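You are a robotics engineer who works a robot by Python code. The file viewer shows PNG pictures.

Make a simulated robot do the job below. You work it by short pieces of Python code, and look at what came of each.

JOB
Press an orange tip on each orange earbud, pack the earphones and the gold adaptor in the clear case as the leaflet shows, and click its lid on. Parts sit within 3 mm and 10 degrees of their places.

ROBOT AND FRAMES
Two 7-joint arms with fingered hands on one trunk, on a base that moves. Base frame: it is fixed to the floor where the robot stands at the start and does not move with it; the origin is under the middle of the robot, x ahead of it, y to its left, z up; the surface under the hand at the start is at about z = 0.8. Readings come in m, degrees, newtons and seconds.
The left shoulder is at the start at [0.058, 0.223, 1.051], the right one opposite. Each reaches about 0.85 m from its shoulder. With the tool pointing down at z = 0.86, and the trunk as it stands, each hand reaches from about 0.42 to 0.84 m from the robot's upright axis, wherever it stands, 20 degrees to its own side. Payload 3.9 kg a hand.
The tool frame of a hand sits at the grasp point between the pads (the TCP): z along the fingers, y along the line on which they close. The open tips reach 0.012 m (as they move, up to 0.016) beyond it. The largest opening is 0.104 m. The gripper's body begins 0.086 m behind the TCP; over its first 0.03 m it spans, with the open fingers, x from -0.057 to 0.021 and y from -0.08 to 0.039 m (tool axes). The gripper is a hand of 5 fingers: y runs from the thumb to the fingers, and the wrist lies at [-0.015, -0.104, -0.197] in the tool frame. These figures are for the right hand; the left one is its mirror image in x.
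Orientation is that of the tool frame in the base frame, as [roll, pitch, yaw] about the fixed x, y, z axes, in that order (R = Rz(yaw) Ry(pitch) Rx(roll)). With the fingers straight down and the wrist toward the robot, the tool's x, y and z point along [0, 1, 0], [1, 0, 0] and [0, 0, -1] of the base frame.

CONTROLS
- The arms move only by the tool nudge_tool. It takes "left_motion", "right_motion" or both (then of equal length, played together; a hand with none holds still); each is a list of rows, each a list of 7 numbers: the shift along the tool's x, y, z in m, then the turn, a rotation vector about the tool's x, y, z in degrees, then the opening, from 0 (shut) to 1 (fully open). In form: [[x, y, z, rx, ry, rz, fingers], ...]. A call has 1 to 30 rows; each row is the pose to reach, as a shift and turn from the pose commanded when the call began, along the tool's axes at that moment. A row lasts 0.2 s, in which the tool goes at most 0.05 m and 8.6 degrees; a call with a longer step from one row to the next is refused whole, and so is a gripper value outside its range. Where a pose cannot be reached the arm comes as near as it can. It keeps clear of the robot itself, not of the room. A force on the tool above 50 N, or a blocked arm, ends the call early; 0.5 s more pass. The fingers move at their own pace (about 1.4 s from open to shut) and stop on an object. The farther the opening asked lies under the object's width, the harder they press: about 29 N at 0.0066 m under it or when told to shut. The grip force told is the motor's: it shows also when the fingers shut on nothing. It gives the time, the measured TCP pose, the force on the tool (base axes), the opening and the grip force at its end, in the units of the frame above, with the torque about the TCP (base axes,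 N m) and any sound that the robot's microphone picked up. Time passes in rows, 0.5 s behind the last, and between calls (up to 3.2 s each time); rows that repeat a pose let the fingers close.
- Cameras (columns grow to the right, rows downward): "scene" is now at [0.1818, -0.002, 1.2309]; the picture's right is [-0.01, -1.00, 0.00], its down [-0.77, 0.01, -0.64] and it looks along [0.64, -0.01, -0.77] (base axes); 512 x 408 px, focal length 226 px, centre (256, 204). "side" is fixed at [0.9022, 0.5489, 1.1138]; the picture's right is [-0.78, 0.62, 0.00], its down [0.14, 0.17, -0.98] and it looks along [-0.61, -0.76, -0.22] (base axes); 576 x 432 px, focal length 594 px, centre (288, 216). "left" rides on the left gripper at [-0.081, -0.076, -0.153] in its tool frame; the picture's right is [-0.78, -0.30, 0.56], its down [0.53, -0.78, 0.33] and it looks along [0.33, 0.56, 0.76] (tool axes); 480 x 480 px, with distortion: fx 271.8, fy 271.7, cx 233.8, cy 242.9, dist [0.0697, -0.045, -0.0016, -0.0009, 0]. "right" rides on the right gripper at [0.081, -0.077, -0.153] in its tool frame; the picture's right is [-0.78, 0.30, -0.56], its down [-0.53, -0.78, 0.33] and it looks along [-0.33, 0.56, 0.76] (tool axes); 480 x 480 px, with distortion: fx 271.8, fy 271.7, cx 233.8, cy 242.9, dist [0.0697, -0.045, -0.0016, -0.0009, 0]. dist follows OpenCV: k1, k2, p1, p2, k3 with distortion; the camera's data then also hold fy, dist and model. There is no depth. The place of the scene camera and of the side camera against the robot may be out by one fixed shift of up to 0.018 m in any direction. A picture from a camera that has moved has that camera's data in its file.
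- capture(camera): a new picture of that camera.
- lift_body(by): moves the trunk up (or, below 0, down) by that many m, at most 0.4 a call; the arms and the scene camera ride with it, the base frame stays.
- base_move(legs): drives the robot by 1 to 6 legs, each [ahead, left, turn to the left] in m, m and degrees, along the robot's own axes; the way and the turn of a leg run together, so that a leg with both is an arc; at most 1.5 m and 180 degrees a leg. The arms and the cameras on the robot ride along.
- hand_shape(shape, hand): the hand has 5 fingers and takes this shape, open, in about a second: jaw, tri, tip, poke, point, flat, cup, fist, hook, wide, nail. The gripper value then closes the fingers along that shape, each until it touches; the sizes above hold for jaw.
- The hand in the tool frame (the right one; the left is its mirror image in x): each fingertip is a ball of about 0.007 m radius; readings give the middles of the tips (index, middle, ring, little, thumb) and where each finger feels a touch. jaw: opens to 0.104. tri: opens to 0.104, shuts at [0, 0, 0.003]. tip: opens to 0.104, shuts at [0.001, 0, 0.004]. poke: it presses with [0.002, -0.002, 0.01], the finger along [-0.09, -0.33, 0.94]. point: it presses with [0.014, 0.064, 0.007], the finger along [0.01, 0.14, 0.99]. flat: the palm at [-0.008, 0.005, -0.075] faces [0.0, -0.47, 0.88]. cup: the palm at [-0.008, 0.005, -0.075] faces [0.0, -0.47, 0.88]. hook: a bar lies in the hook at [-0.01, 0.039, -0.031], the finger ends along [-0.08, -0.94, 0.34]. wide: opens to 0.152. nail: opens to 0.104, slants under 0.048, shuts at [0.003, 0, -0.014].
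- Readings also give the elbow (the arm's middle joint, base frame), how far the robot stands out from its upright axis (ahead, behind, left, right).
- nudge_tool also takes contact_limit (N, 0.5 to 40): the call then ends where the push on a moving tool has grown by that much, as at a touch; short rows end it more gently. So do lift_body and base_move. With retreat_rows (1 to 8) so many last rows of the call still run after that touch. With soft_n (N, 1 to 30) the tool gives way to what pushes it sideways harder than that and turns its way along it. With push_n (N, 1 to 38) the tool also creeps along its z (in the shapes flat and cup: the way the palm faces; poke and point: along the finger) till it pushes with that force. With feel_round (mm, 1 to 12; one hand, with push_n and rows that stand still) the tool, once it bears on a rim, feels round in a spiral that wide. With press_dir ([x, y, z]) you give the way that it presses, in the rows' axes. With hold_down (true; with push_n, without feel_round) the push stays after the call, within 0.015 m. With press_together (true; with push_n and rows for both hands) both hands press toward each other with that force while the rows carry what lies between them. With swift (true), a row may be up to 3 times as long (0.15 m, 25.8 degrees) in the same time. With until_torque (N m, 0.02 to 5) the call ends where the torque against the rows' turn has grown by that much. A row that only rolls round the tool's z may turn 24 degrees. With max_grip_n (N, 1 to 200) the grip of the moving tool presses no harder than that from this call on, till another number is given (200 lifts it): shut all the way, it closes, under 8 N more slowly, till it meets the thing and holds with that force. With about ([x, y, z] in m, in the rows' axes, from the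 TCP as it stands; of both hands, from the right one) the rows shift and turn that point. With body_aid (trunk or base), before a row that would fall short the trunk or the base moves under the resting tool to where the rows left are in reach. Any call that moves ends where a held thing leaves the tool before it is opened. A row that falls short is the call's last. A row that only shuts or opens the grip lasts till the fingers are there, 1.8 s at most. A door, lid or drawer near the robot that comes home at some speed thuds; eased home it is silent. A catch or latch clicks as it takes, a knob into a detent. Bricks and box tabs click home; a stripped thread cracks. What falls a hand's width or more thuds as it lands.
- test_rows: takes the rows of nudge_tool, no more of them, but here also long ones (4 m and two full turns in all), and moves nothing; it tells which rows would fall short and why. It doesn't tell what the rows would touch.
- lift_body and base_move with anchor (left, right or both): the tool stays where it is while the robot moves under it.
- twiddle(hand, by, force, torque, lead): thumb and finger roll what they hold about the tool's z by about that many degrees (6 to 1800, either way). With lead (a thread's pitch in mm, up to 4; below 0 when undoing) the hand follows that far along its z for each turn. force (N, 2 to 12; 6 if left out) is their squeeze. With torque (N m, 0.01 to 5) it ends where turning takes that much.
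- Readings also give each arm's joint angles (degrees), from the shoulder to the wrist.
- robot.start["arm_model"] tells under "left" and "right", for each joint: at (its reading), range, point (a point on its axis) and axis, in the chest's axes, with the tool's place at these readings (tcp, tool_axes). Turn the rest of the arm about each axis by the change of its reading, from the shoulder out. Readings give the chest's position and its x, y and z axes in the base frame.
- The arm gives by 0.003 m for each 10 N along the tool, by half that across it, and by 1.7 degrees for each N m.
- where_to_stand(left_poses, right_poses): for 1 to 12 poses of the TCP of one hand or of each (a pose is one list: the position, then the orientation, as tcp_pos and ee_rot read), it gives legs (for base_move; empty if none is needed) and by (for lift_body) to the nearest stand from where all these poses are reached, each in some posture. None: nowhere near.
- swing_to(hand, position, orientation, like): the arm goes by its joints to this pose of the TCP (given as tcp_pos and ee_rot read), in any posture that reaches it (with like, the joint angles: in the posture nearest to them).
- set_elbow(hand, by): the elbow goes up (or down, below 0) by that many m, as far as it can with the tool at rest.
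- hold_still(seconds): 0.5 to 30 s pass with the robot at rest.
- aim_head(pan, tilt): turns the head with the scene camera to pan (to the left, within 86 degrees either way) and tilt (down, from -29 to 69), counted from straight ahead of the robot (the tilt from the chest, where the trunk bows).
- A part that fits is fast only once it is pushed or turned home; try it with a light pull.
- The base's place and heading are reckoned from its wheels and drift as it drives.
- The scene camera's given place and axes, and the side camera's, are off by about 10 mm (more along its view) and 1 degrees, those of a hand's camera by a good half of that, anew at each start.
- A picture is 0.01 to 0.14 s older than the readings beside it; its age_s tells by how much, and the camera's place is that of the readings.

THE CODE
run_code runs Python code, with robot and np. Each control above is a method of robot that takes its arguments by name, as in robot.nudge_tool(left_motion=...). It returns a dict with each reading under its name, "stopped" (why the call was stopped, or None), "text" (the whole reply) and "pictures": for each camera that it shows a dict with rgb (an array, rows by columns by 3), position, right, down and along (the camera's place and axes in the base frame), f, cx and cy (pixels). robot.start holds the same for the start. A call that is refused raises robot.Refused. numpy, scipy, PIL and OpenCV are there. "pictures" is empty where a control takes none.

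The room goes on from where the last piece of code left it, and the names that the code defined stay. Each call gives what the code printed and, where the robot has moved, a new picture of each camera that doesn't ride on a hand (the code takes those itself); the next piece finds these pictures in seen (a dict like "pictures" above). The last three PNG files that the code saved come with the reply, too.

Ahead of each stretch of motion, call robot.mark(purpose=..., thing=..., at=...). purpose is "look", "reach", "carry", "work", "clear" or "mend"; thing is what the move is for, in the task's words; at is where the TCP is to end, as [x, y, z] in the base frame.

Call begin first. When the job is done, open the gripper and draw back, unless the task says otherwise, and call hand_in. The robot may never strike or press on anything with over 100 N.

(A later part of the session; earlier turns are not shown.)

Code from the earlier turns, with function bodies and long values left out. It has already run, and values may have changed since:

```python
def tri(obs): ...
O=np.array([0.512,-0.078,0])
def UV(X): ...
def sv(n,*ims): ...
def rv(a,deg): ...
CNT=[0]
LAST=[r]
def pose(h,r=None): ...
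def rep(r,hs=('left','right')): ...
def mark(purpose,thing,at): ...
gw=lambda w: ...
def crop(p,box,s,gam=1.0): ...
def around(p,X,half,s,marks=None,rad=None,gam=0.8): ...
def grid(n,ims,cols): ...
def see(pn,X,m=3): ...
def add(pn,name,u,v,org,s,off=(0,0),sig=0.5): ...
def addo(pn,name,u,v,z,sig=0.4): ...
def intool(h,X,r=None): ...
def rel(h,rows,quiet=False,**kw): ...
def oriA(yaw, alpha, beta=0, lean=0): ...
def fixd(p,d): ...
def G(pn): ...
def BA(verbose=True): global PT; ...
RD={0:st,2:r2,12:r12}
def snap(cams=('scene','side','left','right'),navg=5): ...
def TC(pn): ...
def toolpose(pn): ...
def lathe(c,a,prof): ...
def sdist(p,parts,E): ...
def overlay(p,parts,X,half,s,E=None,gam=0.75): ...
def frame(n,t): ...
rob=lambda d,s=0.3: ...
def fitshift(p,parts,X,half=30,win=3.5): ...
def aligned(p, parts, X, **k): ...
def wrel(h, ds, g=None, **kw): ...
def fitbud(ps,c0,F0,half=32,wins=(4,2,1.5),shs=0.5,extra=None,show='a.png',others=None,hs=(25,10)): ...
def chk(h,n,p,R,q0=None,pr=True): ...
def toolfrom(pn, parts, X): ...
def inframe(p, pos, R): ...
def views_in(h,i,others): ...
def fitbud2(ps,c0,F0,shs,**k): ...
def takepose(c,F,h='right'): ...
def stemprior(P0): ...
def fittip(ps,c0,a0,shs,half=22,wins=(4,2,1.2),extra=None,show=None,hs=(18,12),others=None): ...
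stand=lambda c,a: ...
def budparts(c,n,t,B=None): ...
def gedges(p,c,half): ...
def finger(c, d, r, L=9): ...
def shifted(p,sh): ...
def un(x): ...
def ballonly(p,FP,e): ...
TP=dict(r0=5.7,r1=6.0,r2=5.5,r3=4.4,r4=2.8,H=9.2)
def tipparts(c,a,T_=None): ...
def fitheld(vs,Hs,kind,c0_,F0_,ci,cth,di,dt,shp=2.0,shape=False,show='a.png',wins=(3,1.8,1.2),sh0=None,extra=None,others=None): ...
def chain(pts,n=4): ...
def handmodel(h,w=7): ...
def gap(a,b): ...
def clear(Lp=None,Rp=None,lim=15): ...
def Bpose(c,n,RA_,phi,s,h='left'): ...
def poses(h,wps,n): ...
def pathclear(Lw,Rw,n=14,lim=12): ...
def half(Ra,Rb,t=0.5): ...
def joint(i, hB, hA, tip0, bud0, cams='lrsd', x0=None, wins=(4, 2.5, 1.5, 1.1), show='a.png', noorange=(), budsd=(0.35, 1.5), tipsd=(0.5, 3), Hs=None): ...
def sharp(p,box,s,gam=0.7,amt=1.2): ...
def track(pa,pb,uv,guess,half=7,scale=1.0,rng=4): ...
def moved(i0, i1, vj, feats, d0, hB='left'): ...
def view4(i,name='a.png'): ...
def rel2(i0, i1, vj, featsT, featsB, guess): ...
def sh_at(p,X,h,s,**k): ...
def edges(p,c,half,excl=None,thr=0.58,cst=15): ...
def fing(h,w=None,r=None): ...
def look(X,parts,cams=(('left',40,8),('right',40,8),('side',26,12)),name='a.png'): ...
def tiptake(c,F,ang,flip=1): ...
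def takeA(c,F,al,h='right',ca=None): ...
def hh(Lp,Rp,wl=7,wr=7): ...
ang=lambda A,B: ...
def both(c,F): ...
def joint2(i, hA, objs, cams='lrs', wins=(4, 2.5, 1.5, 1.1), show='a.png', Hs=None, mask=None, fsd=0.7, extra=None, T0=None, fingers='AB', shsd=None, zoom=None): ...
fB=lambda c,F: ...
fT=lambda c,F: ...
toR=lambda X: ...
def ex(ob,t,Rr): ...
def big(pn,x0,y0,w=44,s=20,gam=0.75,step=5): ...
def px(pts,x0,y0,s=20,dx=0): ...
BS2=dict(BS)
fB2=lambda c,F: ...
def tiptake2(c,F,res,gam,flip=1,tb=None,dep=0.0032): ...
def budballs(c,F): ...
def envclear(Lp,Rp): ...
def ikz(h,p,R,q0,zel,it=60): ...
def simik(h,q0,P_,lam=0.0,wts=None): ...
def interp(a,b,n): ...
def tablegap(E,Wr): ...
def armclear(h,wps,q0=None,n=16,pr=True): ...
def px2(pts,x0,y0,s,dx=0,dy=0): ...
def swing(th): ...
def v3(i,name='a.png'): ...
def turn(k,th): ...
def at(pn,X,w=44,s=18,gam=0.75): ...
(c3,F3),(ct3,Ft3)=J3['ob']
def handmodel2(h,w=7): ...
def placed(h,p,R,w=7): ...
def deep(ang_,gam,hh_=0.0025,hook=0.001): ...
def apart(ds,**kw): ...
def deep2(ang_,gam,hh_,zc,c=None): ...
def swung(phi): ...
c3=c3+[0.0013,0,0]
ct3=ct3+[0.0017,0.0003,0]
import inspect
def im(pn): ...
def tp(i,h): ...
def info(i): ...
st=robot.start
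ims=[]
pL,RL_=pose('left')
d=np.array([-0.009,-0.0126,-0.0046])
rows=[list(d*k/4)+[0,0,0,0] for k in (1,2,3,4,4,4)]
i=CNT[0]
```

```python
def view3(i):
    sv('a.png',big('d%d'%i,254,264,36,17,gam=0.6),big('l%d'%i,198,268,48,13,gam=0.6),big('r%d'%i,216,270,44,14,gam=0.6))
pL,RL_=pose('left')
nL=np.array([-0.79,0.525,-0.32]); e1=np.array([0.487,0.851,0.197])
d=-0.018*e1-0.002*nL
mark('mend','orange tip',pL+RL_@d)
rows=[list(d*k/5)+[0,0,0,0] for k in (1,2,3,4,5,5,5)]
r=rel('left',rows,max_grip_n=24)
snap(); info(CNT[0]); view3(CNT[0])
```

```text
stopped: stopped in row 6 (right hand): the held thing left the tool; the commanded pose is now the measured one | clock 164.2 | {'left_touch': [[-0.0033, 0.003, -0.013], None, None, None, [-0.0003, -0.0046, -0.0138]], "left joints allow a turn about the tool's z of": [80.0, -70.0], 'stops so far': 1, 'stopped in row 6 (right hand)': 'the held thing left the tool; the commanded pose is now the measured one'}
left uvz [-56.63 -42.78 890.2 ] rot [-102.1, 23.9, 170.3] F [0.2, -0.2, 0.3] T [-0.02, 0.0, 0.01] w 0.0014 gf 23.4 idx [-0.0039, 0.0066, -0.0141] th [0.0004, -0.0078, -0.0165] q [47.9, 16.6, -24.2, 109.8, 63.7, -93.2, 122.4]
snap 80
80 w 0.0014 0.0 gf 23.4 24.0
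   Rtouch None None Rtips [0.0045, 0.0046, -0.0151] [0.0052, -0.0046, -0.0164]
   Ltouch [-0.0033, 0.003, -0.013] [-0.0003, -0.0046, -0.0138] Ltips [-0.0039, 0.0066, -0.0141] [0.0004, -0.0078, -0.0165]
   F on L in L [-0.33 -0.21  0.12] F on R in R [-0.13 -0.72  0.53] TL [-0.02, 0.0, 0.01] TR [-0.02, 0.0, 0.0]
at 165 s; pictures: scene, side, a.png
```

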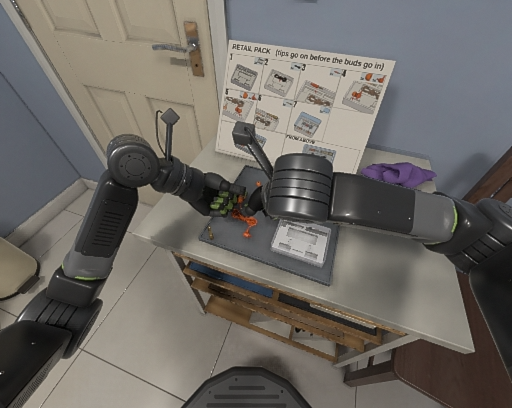

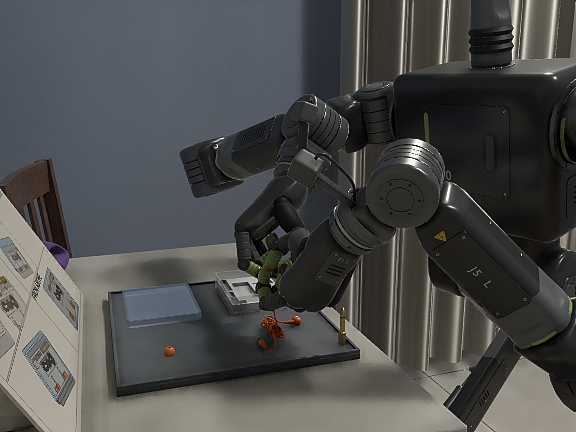

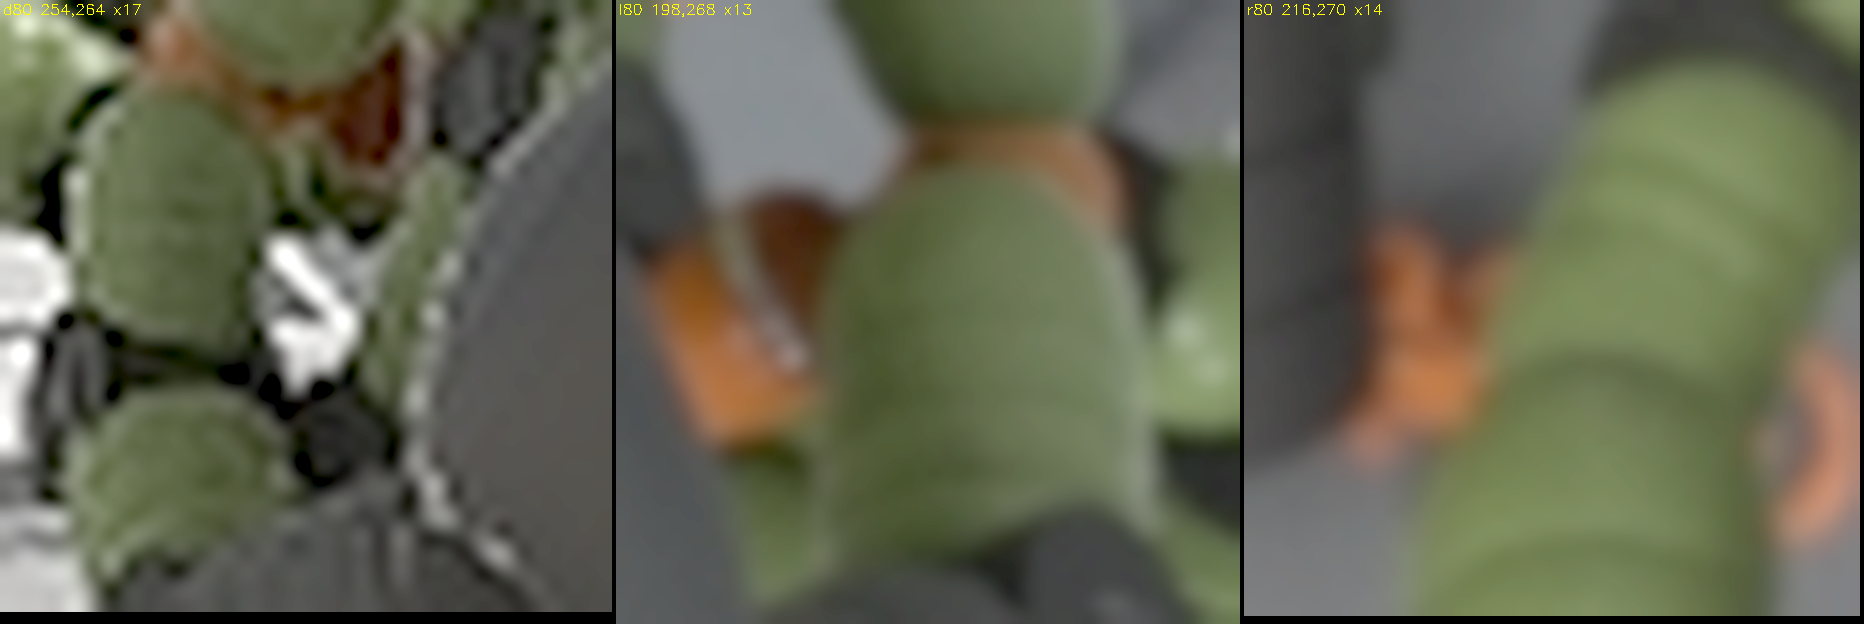

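```python
i=80
sv('a.png',big('l80',170,240,110,8,gam=0.7),big('r80',150,220,110,8,gam=0.7))
sv('b.png',big('d80',225,230,130,7,gam=0.7),big('s80',200,175,80,11,gam=0.7))
print(RD[80]['text'][:1500])
```

```text
clock: 164.2
left_tcp_pos: [0.492, -0.0099, 0.8902]
left_ee_rot: [-102.1, 23.9, 170.3]
left_wrist_force: [0.2, -0.2, 0.3]
left_wrist_torque: [-0.02, 0.0, 0.01]
left_grip_width: 0.0014
left_grasp_force: 23.4
left_shape: nail
left_fingertips: [[-0.0039, 0.0066, -0.0141], [0.0081, -0.0017, -0.0588], [0.0255, -0.0038, -0.0662], [0.037, -0.0058, -0.0705], [0.0004, -0.0078, -0.0165]]
left_touch: [[-0.0033, 0.003, -0.013], -, -, -, [-0.0003, -0.0046, -0.0138]]
left_joint angles: [47.9, 16.6, -24.2, 109.8, 63.7, -93.2, 122.4]
left_elbow: [0.2684, 0.3086, 0.8175]
right_tcp_pos: [0.4687, -0.0038, 0.8692]
right_ee_rot: [-161.5, -31.6, 47.0]
right_wrist_force: [-0.6, 0.6, -0.3]
right_wrist_torque: [-0.02, 0.0, 0.0]
right_grip_width: 0.0
right_grasp_force: 24.0
right_shape: nail
right_fingertips: [[0.0045, 0.0046, -0.0151], [-0.0082, -0.0031, -0.0588], [-0.0246, -0.0043, -0.0648], [-0.0369, -0.0049, -0.0716], [0.0052, -0.0046, -0.0164]]
right_joint angles: [80.6, 28.1, -70.6, 123.9, -134.0, 96.9, -47.8]
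right_elbow: [0.3411, -0.3629, 0.9638]
left joints allow a turn about the tool's z of: [80.0, -70.0]
trunk travel left (down, up): [-0.176, 0.215]
robot x, y, heading: [-0.0, 0.0014, -0.2]
stands out: [0.536, 0.423, 0.377, 0.431]
chest position: [0.0197, -0.0005, 1.058]
chest axes: [[0.986, 0.0, -0.1665], [0.0, 1.0, 0.0], [0.1665, 0.0, 0.986]]
head pan, tilt: [-0.6, 40.6]
stops so far: 1
stopped in row 6 (right hand): the held thing left the tool; the commanded pose is now the measured one
at 165 s; pictures: a.png, b.png
```

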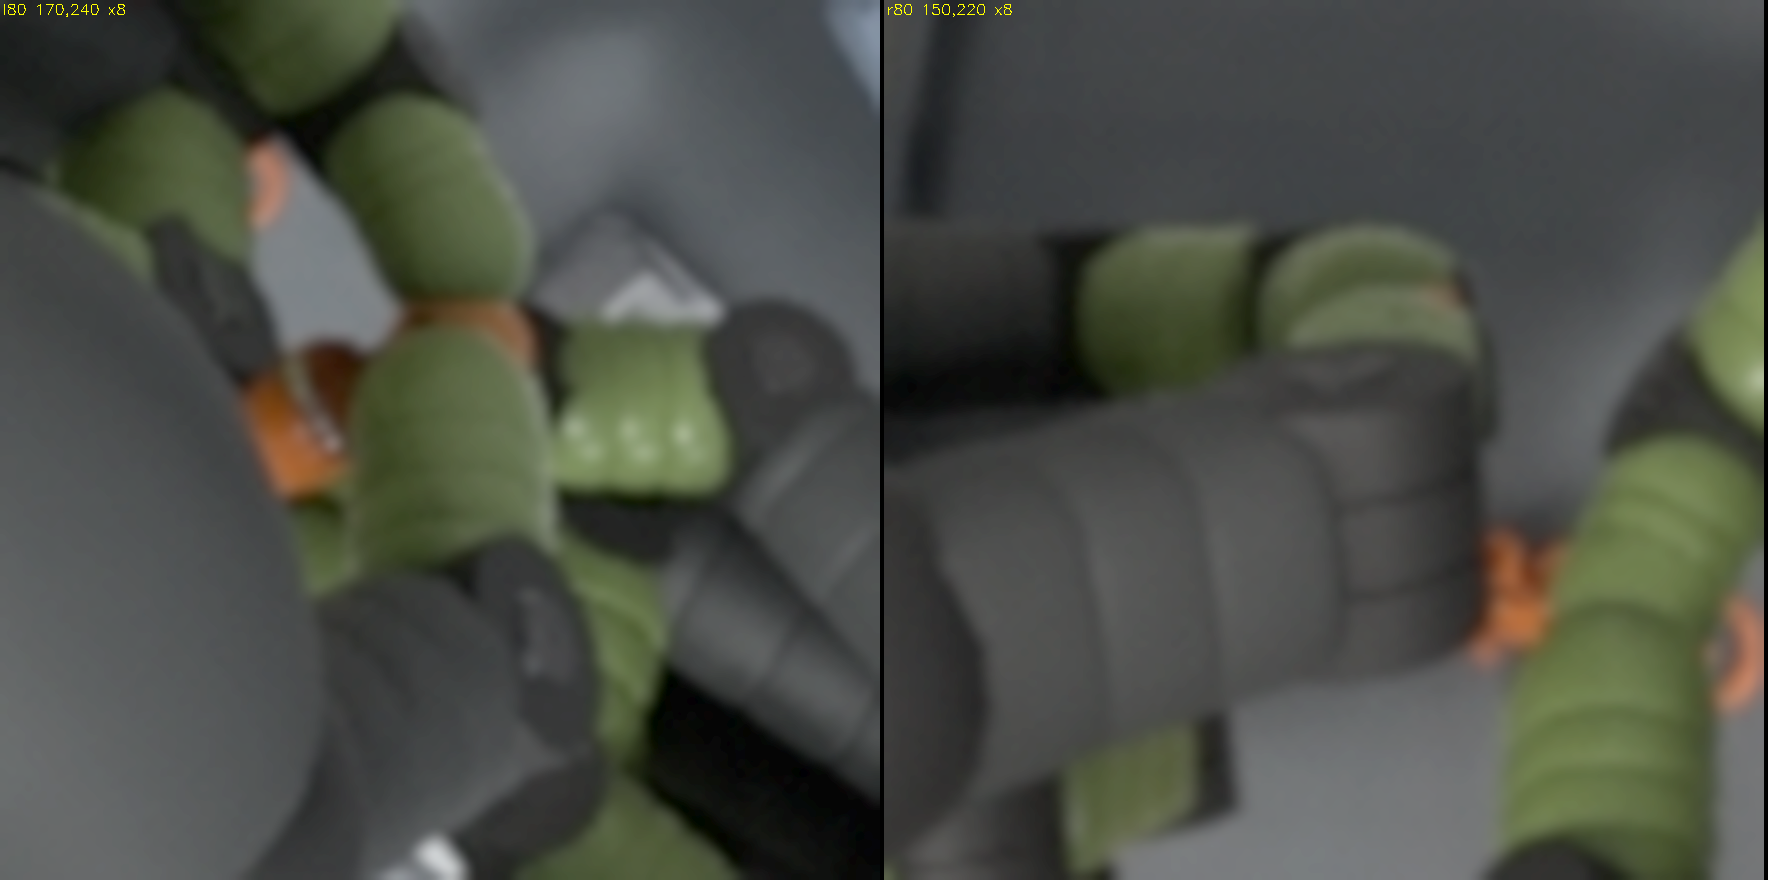

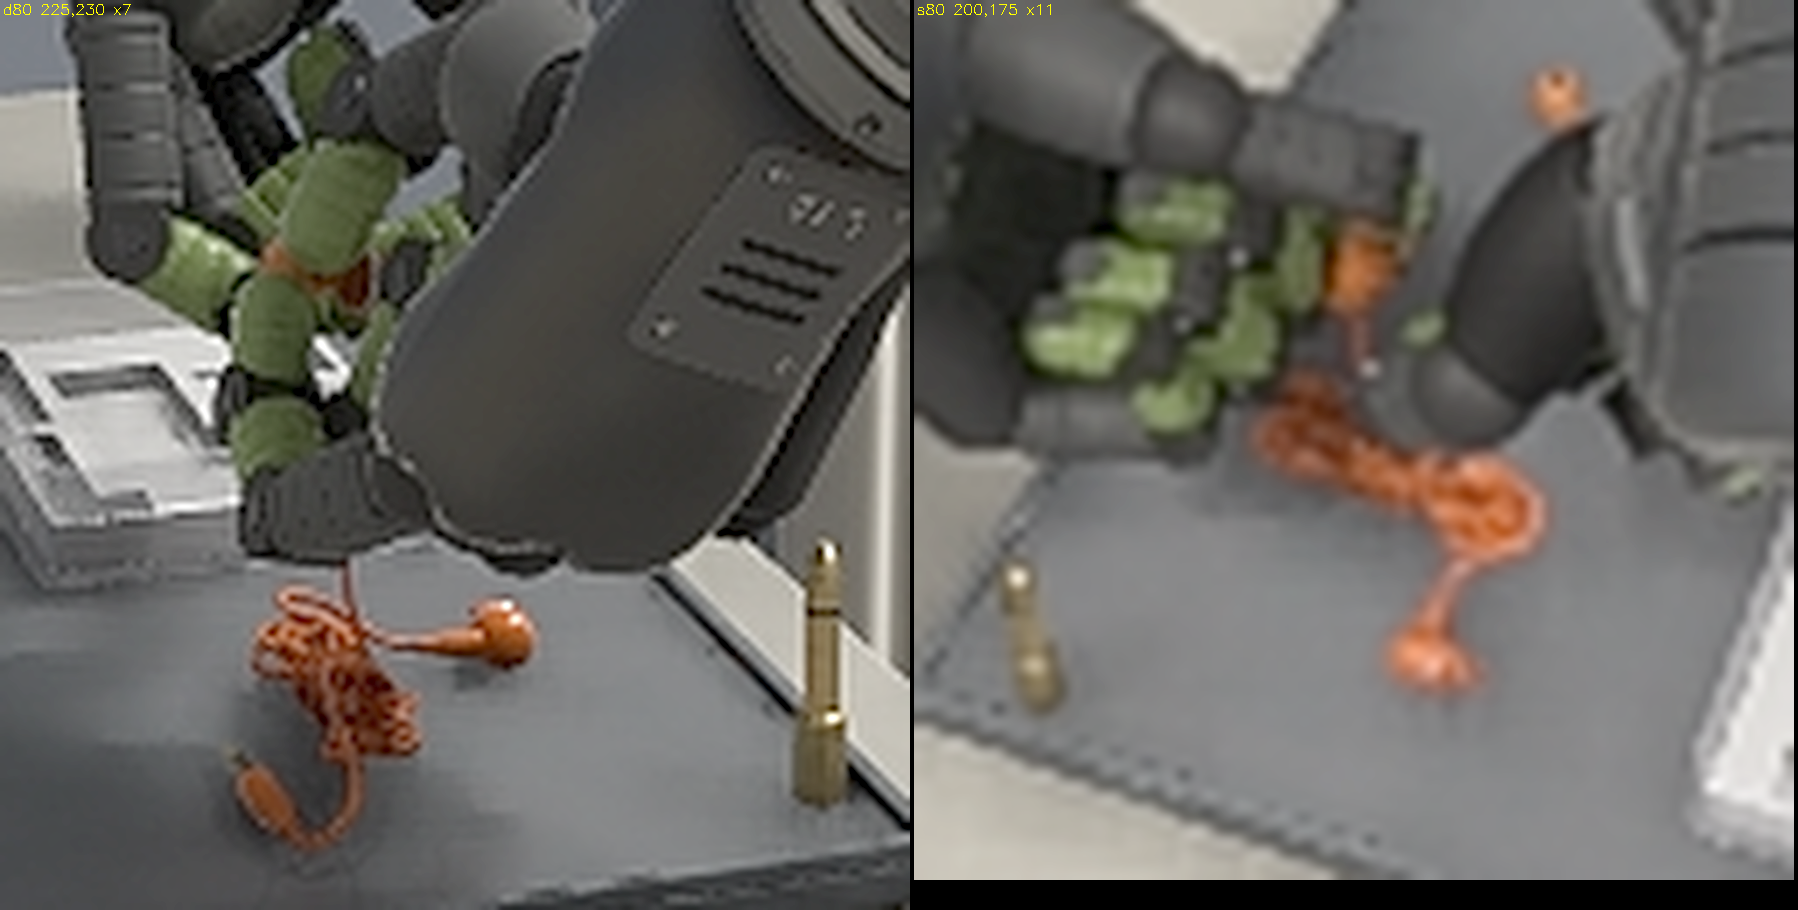

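```python
print(c3,F3,ct3,Ft3,sep='\n')
print(BS2,TP)
import dis
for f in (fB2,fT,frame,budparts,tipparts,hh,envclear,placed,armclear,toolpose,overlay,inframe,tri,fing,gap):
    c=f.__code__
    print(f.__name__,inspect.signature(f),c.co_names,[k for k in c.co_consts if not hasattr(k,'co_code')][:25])
print(fB2(c3,F3))
print(fT(ct3,Ft3))
```

```text
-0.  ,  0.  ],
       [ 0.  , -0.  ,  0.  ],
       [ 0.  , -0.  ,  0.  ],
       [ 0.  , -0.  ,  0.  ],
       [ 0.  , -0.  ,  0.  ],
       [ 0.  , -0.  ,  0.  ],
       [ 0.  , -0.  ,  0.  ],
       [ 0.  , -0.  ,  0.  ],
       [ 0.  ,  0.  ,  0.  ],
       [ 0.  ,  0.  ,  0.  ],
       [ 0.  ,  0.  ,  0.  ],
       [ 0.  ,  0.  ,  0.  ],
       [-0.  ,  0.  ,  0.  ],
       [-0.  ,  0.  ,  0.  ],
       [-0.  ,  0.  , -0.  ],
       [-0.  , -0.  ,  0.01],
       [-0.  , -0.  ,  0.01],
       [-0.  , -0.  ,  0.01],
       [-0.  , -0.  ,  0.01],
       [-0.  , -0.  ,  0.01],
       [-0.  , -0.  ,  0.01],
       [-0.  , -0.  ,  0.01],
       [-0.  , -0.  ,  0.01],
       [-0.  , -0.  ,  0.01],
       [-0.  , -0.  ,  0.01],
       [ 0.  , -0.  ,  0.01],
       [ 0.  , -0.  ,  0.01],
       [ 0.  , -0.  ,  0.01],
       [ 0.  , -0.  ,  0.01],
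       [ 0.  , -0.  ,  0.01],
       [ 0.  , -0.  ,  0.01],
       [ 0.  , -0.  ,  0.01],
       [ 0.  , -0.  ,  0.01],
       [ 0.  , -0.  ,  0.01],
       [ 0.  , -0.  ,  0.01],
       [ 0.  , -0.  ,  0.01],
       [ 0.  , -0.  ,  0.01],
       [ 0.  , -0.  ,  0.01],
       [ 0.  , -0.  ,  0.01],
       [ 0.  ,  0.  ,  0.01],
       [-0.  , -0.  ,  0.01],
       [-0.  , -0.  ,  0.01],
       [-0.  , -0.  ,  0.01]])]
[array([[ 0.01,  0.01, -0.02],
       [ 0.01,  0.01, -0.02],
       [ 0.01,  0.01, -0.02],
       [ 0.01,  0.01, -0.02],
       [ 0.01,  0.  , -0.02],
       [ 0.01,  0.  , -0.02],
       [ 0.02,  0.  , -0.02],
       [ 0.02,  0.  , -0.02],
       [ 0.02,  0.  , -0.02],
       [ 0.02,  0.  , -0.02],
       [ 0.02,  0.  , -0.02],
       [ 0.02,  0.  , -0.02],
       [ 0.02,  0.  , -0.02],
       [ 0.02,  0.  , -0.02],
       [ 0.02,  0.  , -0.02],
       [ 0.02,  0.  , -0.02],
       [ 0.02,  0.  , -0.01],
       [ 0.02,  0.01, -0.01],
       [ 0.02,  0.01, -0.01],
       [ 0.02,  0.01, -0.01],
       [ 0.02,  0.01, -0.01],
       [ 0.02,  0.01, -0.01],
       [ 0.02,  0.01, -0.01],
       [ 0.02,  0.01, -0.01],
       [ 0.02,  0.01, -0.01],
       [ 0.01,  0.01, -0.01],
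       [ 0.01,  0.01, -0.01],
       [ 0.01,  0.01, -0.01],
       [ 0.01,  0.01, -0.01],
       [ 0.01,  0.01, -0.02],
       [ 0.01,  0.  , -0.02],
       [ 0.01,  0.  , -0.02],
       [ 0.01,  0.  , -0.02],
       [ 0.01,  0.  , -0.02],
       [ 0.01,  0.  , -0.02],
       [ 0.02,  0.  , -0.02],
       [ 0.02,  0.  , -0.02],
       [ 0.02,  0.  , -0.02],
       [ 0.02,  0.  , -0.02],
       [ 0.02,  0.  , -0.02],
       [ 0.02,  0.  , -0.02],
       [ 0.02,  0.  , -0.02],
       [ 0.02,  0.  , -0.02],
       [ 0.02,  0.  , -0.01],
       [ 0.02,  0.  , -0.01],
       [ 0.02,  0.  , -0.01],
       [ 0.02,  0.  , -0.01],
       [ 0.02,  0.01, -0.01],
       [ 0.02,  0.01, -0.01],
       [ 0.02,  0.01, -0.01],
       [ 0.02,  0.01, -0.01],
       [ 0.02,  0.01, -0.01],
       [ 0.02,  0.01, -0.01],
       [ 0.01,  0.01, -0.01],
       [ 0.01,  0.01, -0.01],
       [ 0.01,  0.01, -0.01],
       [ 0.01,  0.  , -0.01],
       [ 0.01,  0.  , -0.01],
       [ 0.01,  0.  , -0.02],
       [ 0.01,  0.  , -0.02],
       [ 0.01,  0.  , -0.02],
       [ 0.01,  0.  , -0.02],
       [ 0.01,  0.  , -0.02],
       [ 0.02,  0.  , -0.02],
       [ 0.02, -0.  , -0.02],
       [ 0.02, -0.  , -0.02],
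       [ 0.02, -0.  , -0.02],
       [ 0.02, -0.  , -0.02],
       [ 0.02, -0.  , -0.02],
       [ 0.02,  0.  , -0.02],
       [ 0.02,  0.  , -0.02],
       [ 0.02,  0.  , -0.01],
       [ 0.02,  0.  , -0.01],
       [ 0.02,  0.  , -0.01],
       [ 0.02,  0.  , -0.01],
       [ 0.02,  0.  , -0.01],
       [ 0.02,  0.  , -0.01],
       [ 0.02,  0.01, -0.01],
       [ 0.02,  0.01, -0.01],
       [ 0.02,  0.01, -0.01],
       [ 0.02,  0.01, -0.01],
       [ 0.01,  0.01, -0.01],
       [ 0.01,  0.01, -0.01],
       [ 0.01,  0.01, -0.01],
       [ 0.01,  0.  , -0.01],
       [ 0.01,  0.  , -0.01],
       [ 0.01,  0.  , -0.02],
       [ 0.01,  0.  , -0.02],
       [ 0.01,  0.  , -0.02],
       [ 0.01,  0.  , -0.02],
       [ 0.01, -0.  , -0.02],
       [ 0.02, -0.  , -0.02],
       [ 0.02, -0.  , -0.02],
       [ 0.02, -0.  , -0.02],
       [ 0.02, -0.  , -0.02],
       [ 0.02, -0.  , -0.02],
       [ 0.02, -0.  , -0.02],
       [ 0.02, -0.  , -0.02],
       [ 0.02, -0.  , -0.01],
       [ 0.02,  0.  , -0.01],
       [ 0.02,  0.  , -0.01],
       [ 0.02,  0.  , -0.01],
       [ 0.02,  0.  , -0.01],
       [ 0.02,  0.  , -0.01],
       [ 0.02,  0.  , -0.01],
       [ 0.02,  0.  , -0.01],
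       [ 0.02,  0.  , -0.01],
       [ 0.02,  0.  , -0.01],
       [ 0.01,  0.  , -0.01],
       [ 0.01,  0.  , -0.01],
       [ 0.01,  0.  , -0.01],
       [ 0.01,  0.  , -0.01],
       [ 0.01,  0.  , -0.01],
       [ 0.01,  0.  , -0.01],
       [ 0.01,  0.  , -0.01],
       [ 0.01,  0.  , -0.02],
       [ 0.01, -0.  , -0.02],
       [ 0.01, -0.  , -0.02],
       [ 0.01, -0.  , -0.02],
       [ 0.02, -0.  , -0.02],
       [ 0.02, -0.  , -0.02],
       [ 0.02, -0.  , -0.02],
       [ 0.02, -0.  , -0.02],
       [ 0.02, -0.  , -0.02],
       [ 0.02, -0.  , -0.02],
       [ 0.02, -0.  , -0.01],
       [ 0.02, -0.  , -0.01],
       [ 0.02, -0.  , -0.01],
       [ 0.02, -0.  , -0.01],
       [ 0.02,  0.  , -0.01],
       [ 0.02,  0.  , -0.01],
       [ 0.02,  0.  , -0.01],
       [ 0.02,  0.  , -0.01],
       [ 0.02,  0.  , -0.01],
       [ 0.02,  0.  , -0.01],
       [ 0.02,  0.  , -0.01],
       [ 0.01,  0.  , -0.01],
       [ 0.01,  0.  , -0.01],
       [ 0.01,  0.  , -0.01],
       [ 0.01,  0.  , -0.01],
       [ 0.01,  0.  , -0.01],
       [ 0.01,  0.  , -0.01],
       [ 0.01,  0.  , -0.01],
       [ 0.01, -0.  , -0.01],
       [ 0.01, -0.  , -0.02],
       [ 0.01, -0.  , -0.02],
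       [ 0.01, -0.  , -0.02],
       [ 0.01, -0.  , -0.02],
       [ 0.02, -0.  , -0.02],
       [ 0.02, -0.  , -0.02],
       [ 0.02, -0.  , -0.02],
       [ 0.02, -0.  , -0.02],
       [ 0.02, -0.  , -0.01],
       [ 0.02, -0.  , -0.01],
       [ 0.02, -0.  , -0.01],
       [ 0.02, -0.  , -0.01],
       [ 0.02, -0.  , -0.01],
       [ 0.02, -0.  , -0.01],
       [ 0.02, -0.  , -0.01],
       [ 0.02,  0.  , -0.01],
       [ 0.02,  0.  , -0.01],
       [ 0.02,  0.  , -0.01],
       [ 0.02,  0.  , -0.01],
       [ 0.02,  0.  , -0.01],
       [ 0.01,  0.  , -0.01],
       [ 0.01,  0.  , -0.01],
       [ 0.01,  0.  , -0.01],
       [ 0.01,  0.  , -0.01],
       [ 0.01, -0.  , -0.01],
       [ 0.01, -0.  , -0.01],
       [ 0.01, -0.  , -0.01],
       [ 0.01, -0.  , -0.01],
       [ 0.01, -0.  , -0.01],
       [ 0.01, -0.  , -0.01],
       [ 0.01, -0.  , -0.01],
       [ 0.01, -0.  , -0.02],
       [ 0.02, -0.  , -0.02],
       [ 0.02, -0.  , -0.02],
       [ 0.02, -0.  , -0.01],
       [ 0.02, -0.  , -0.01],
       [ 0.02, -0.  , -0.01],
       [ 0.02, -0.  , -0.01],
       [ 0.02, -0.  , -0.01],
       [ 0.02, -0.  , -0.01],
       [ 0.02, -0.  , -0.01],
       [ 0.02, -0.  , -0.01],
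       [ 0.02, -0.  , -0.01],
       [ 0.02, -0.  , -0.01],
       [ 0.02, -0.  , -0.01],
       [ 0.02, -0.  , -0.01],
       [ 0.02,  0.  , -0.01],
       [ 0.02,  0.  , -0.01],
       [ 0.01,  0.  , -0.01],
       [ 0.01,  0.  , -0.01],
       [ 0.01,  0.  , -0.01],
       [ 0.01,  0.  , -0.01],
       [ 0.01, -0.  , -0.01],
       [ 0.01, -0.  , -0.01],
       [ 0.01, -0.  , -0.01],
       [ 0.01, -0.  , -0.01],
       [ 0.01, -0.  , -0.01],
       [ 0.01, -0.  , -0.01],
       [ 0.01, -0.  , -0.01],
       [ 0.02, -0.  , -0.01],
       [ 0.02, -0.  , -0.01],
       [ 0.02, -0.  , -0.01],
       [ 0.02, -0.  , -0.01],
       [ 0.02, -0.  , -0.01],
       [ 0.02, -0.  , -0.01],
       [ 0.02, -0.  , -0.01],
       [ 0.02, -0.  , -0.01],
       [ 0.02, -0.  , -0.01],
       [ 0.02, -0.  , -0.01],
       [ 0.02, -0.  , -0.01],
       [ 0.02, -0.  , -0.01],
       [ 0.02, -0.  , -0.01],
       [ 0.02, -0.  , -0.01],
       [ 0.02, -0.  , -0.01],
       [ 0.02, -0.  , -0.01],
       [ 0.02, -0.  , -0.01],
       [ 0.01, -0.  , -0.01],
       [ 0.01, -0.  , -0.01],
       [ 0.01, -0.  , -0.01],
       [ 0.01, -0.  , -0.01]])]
at 165 s; pictures: none, as the robot has not moved
```

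```python
np.set_printoptions(precision=3,suppress=True,linewidth=170)
print(c3*1000,F3,ct3*1000,Ft3,sep='\n')
print(BS2,TP)
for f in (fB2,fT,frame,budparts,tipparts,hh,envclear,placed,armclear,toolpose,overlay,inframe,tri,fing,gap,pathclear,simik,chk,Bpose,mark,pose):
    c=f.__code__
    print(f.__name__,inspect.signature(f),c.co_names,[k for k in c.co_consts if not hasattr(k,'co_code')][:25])
pp=fB2(np.zeros(3),np.eye(3))
for p in pp:
    print(p.shape, p.min(0)*1000,p.max(0)*1000)
    print(sorted(set((round(a*1000,1),round(np.hypot(b,c)*1000,1)) for a,b,c in p))[:20])
pp=fT(np.zeros(3),np.eye(3))
for p in pp:
    print(p.shape, p.min(0)*1000,p.max(0)*1000)
    print(sorted(set((round(a*1000,1),round(np.hypot(b,c)*1000,1)) for a,b,c in p))[:20])
```

```text
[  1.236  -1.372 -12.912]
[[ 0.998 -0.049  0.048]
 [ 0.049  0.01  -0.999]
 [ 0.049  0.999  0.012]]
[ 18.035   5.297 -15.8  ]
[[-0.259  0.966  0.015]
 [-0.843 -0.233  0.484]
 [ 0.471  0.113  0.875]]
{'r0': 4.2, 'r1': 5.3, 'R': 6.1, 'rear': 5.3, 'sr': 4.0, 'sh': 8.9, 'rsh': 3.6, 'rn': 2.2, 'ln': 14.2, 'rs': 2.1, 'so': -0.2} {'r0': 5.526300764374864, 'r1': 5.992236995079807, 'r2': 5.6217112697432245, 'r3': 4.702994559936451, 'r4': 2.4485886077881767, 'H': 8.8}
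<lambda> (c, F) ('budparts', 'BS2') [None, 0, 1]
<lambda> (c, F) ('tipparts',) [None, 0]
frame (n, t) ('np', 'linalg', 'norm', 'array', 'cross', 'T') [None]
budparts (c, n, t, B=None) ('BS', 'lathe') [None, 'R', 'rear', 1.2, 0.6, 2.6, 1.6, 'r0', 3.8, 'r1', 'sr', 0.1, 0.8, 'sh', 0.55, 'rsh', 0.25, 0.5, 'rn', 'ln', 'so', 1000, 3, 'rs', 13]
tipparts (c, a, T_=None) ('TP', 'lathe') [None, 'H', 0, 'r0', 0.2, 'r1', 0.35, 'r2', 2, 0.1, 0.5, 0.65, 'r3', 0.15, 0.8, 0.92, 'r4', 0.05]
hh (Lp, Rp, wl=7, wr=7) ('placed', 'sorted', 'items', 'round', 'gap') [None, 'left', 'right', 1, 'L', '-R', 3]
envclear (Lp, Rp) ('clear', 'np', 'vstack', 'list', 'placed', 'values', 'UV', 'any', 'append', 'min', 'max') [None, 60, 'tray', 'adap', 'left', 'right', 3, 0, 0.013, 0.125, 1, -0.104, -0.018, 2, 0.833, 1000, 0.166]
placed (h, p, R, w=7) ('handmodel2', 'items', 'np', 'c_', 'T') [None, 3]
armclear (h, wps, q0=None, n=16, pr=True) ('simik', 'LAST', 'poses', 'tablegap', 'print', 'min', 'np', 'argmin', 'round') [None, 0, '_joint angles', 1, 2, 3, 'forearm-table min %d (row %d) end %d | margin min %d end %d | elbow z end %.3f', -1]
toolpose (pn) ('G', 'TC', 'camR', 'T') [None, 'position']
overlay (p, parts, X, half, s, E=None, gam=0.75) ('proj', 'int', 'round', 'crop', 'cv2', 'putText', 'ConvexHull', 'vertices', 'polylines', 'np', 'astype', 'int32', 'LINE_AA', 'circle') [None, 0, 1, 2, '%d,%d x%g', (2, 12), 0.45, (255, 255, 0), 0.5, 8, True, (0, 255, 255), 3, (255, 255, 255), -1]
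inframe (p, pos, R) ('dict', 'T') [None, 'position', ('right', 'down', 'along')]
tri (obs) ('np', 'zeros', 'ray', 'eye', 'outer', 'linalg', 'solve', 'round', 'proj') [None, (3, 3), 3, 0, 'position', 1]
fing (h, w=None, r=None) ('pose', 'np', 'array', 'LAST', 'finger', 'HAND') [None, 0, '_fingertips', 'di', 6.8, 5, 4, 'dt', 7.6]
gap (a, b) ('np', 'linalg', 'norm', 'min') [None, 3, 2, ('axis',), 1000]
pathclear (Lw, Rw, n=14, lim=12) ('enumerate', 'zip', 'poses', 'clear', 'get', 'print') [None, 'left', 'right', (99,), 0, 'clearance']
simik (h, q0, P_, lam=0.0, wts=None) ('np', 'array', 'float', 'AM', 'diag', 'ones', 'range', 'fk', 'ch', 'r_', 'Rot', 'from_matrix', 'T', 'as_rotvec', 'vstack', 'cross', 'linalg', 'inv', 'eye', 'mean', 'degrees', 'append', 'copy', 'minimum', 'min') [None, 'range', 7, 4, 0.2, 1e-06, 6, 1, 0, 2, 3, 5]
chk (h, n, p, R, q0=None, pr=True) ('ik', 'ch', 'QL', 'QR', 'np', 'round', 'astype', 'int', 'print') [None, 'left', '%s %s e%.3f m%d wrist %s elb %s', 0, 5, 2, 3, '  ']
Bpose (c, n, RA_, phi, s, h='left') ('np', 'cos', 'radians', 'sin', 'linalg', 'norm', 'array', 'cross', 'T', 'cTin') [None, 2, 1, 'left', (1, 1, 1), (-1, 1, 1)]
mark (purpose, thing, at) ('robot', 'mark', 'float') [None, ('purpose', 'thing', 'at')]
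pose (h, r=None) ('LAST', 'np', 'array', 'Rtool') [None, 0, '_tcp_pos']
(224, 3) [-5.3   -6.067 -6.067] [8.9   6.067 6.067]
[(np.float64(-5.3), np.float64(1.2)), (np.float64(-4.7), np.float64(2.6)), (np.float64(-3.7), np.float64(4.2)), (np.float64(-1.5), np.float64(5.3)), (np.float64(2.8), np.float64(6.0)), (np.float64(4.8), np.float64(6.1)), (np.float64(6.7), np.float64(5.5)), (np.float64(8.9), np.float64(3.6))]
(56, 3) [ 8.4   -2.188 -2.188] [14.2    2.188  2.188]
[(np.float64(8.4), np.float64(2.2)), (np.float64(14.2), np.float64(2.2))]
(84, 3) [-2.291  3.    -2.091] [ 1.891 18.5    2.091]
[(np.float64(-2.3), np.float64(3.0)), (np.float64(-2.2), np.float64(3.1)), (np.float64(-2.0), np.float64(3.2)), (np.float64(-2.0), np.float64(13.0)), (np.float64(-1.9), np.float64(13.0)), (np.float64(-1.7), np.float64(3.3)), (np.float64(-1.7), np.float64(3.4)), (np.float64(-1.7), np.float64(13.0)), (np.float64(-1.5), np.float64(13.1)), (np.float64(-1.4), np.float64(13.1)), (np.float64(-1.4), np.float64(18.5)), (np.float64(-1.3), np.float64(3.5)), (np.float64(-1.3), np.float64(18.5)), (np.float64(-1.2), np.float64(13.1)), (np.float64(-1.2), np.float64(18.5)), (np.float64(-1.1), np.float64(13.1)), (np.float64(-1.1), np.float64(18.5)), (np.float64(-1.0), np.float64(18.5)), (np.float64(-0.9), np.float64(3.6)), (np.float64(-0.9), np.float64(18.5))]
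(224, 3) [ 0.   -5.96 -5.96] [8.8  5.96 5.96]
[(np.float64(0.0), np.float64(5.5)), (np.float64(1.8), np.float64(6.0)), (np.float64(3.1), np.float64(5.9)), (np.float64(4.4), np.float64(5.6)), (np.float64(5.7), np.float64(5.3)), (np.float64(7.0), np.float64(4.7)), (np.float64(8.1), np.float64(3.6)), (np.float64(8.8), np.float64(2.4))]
at 165 s; pictures: none, as the robot has not moved
```

```python
pLc,RLc=toolpose('l80')
X=tri([(G('l80'),(206.3,292.5)),(G('s80'),(240.5,199.5)),(G('d80'),(277.5,269.5))])
X=X[0] if isinstance(X,tuple) else X
print(X, RLc.T@(X-pLc)*1000, UV(X))
print('world down in L',RLc.T@np.array([0,0,-1.]), 'L x,y,z in uvz',[UV(RLc[:,k]+O) for k in range(3)])
c0=RLc.T@(X-pLc)
n0=np.array([-0.002,-0.003,-0.0145])-c0; n0/=np.linalg.norm(n0)
t0=RLc.T@np.array([0,0,-1.])
F0=frame(n0,t0)
a0=np.array([0.2,-0.95,-0.1]);a0/=np.linalg.norm(a0)
ct0=np.array([-0.0032,0.0033,-0.014])
res=joint2(80,'left',[[fB2,c0,F0,2.5,25],[fT,ct0,frame(a0,np.array([1.,0,0])),2,15]],cams='lsd',fingers='A')
for o in res['ob']: print([x*1000 if getattr(x,'shape',None)==(3,) else x for x in o if not callable(x)])
```

```text
[0.48  0.008 0.891] [ 12.951  -2.533 -18.189] [-0.07  -0.06   0.891]
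world down in L [0.404 0.894 0.192] L x,y,z in uvz [array([ 0.177, -0.898, -0.404]), array([-0.282,  0.347, -0.894]), array([ 0.943,  0.272, -0.192])]
dt [0. 0. 0.] A fingers [[-3.2, 6.7, -14.4], [0.5, -7.8, -16.5]] B fingers [[4.5, 4.6, -15.1], [5.2, -4.6, -16.4]] shifts [ 0.1 -0.1  1.6 -1.6 -0.9  0.5]
  in left [ 11.6  -3.3 -17.8] [-0.821  0.009  0.571] [0.3  0.85 0.42] | in right [ 25.7  -1.1 -12.2] [ 0.093  0.865 -0.492] [-0.63  0.43  0.64]
  in left [ -3.5   2.3 -13.3] [ 0.033 -0.997  0.065] [1.   0.03 0.02] | in right [ 31.2  14.7 -14.1] [ 0.062 -0.498 -0.865] [-0.66 -0.67  0.34]
[array([ 11.634,  -3.312, -17.799]), array([[-0.821,  0.304, -0.484],
       [ 0.009,  0.853,  0.521],
       [ 0.571,  0.424, -0.703]])]
[array([ -3.491,   2.321, -13.285]), array([[ 0.033,  0.999, -0.022],
       [-0.997,  0.035,  0.065],
       [ 0.065,  0.019,  0.998]])]
at 165 s; pictures: a.png
```

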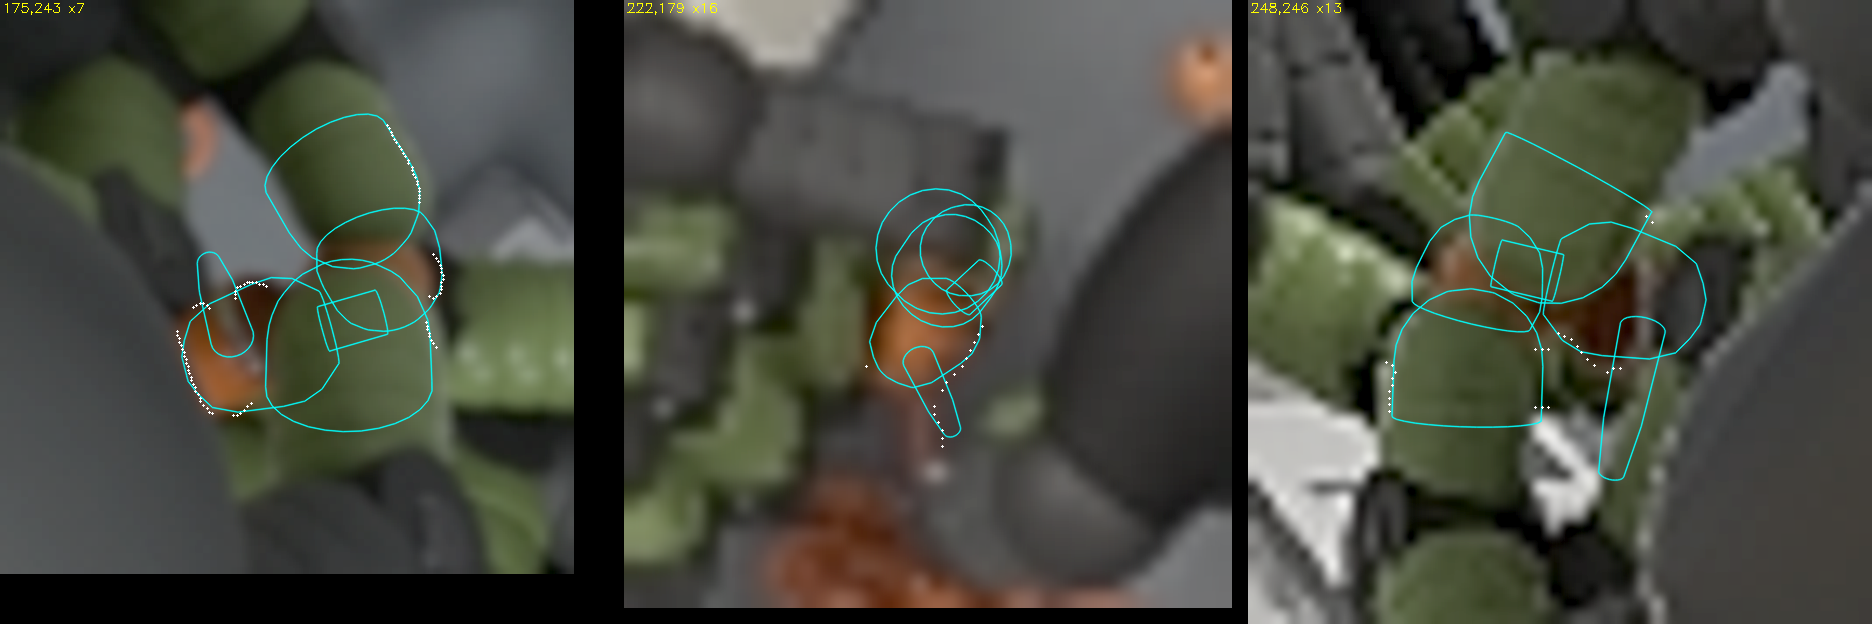

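```python
pm=placed('left',np.zeros(3),np.eye(3),7)
for k,v in pm.items():
    print(k,v.shape,(v[0]*1000).round(1),(v[-1]*1000).round(1))
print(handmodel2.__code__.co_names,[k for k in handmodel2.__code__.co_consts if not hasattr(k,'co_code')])
print(hh(pose('left'),pose('right'),1.4,0))
sv('a.png',big('l80',190,270,42,21,gam=0.6),big('s80',225,187,30,30,gam=0.7))
```

```text
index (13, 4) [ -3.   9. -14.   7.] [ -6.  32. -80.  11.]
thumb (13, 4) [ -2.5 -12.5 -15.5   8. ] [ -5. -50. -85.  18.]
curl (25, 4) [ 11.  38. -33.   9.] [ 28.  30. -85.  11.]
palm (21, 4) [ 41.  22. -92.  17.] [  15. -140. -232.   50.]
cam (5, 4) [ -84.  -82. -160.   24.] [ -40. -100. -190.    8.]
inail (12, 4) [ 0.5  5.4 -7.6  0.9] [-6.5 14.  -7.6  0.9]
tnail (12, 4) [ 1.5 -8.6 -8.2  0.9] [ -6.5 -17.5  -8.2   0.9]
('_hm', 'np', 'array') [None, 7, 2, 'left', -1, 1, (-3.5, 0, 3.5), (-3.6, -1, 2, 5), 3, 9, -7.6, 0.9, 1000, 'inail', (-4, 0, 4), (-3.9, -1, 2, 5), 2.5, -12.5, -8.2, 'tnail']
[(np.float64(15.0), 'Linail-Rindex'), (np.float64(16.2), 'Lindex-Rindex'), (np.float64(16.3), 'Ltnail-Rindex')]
at 165 s; pictures: a.png
```

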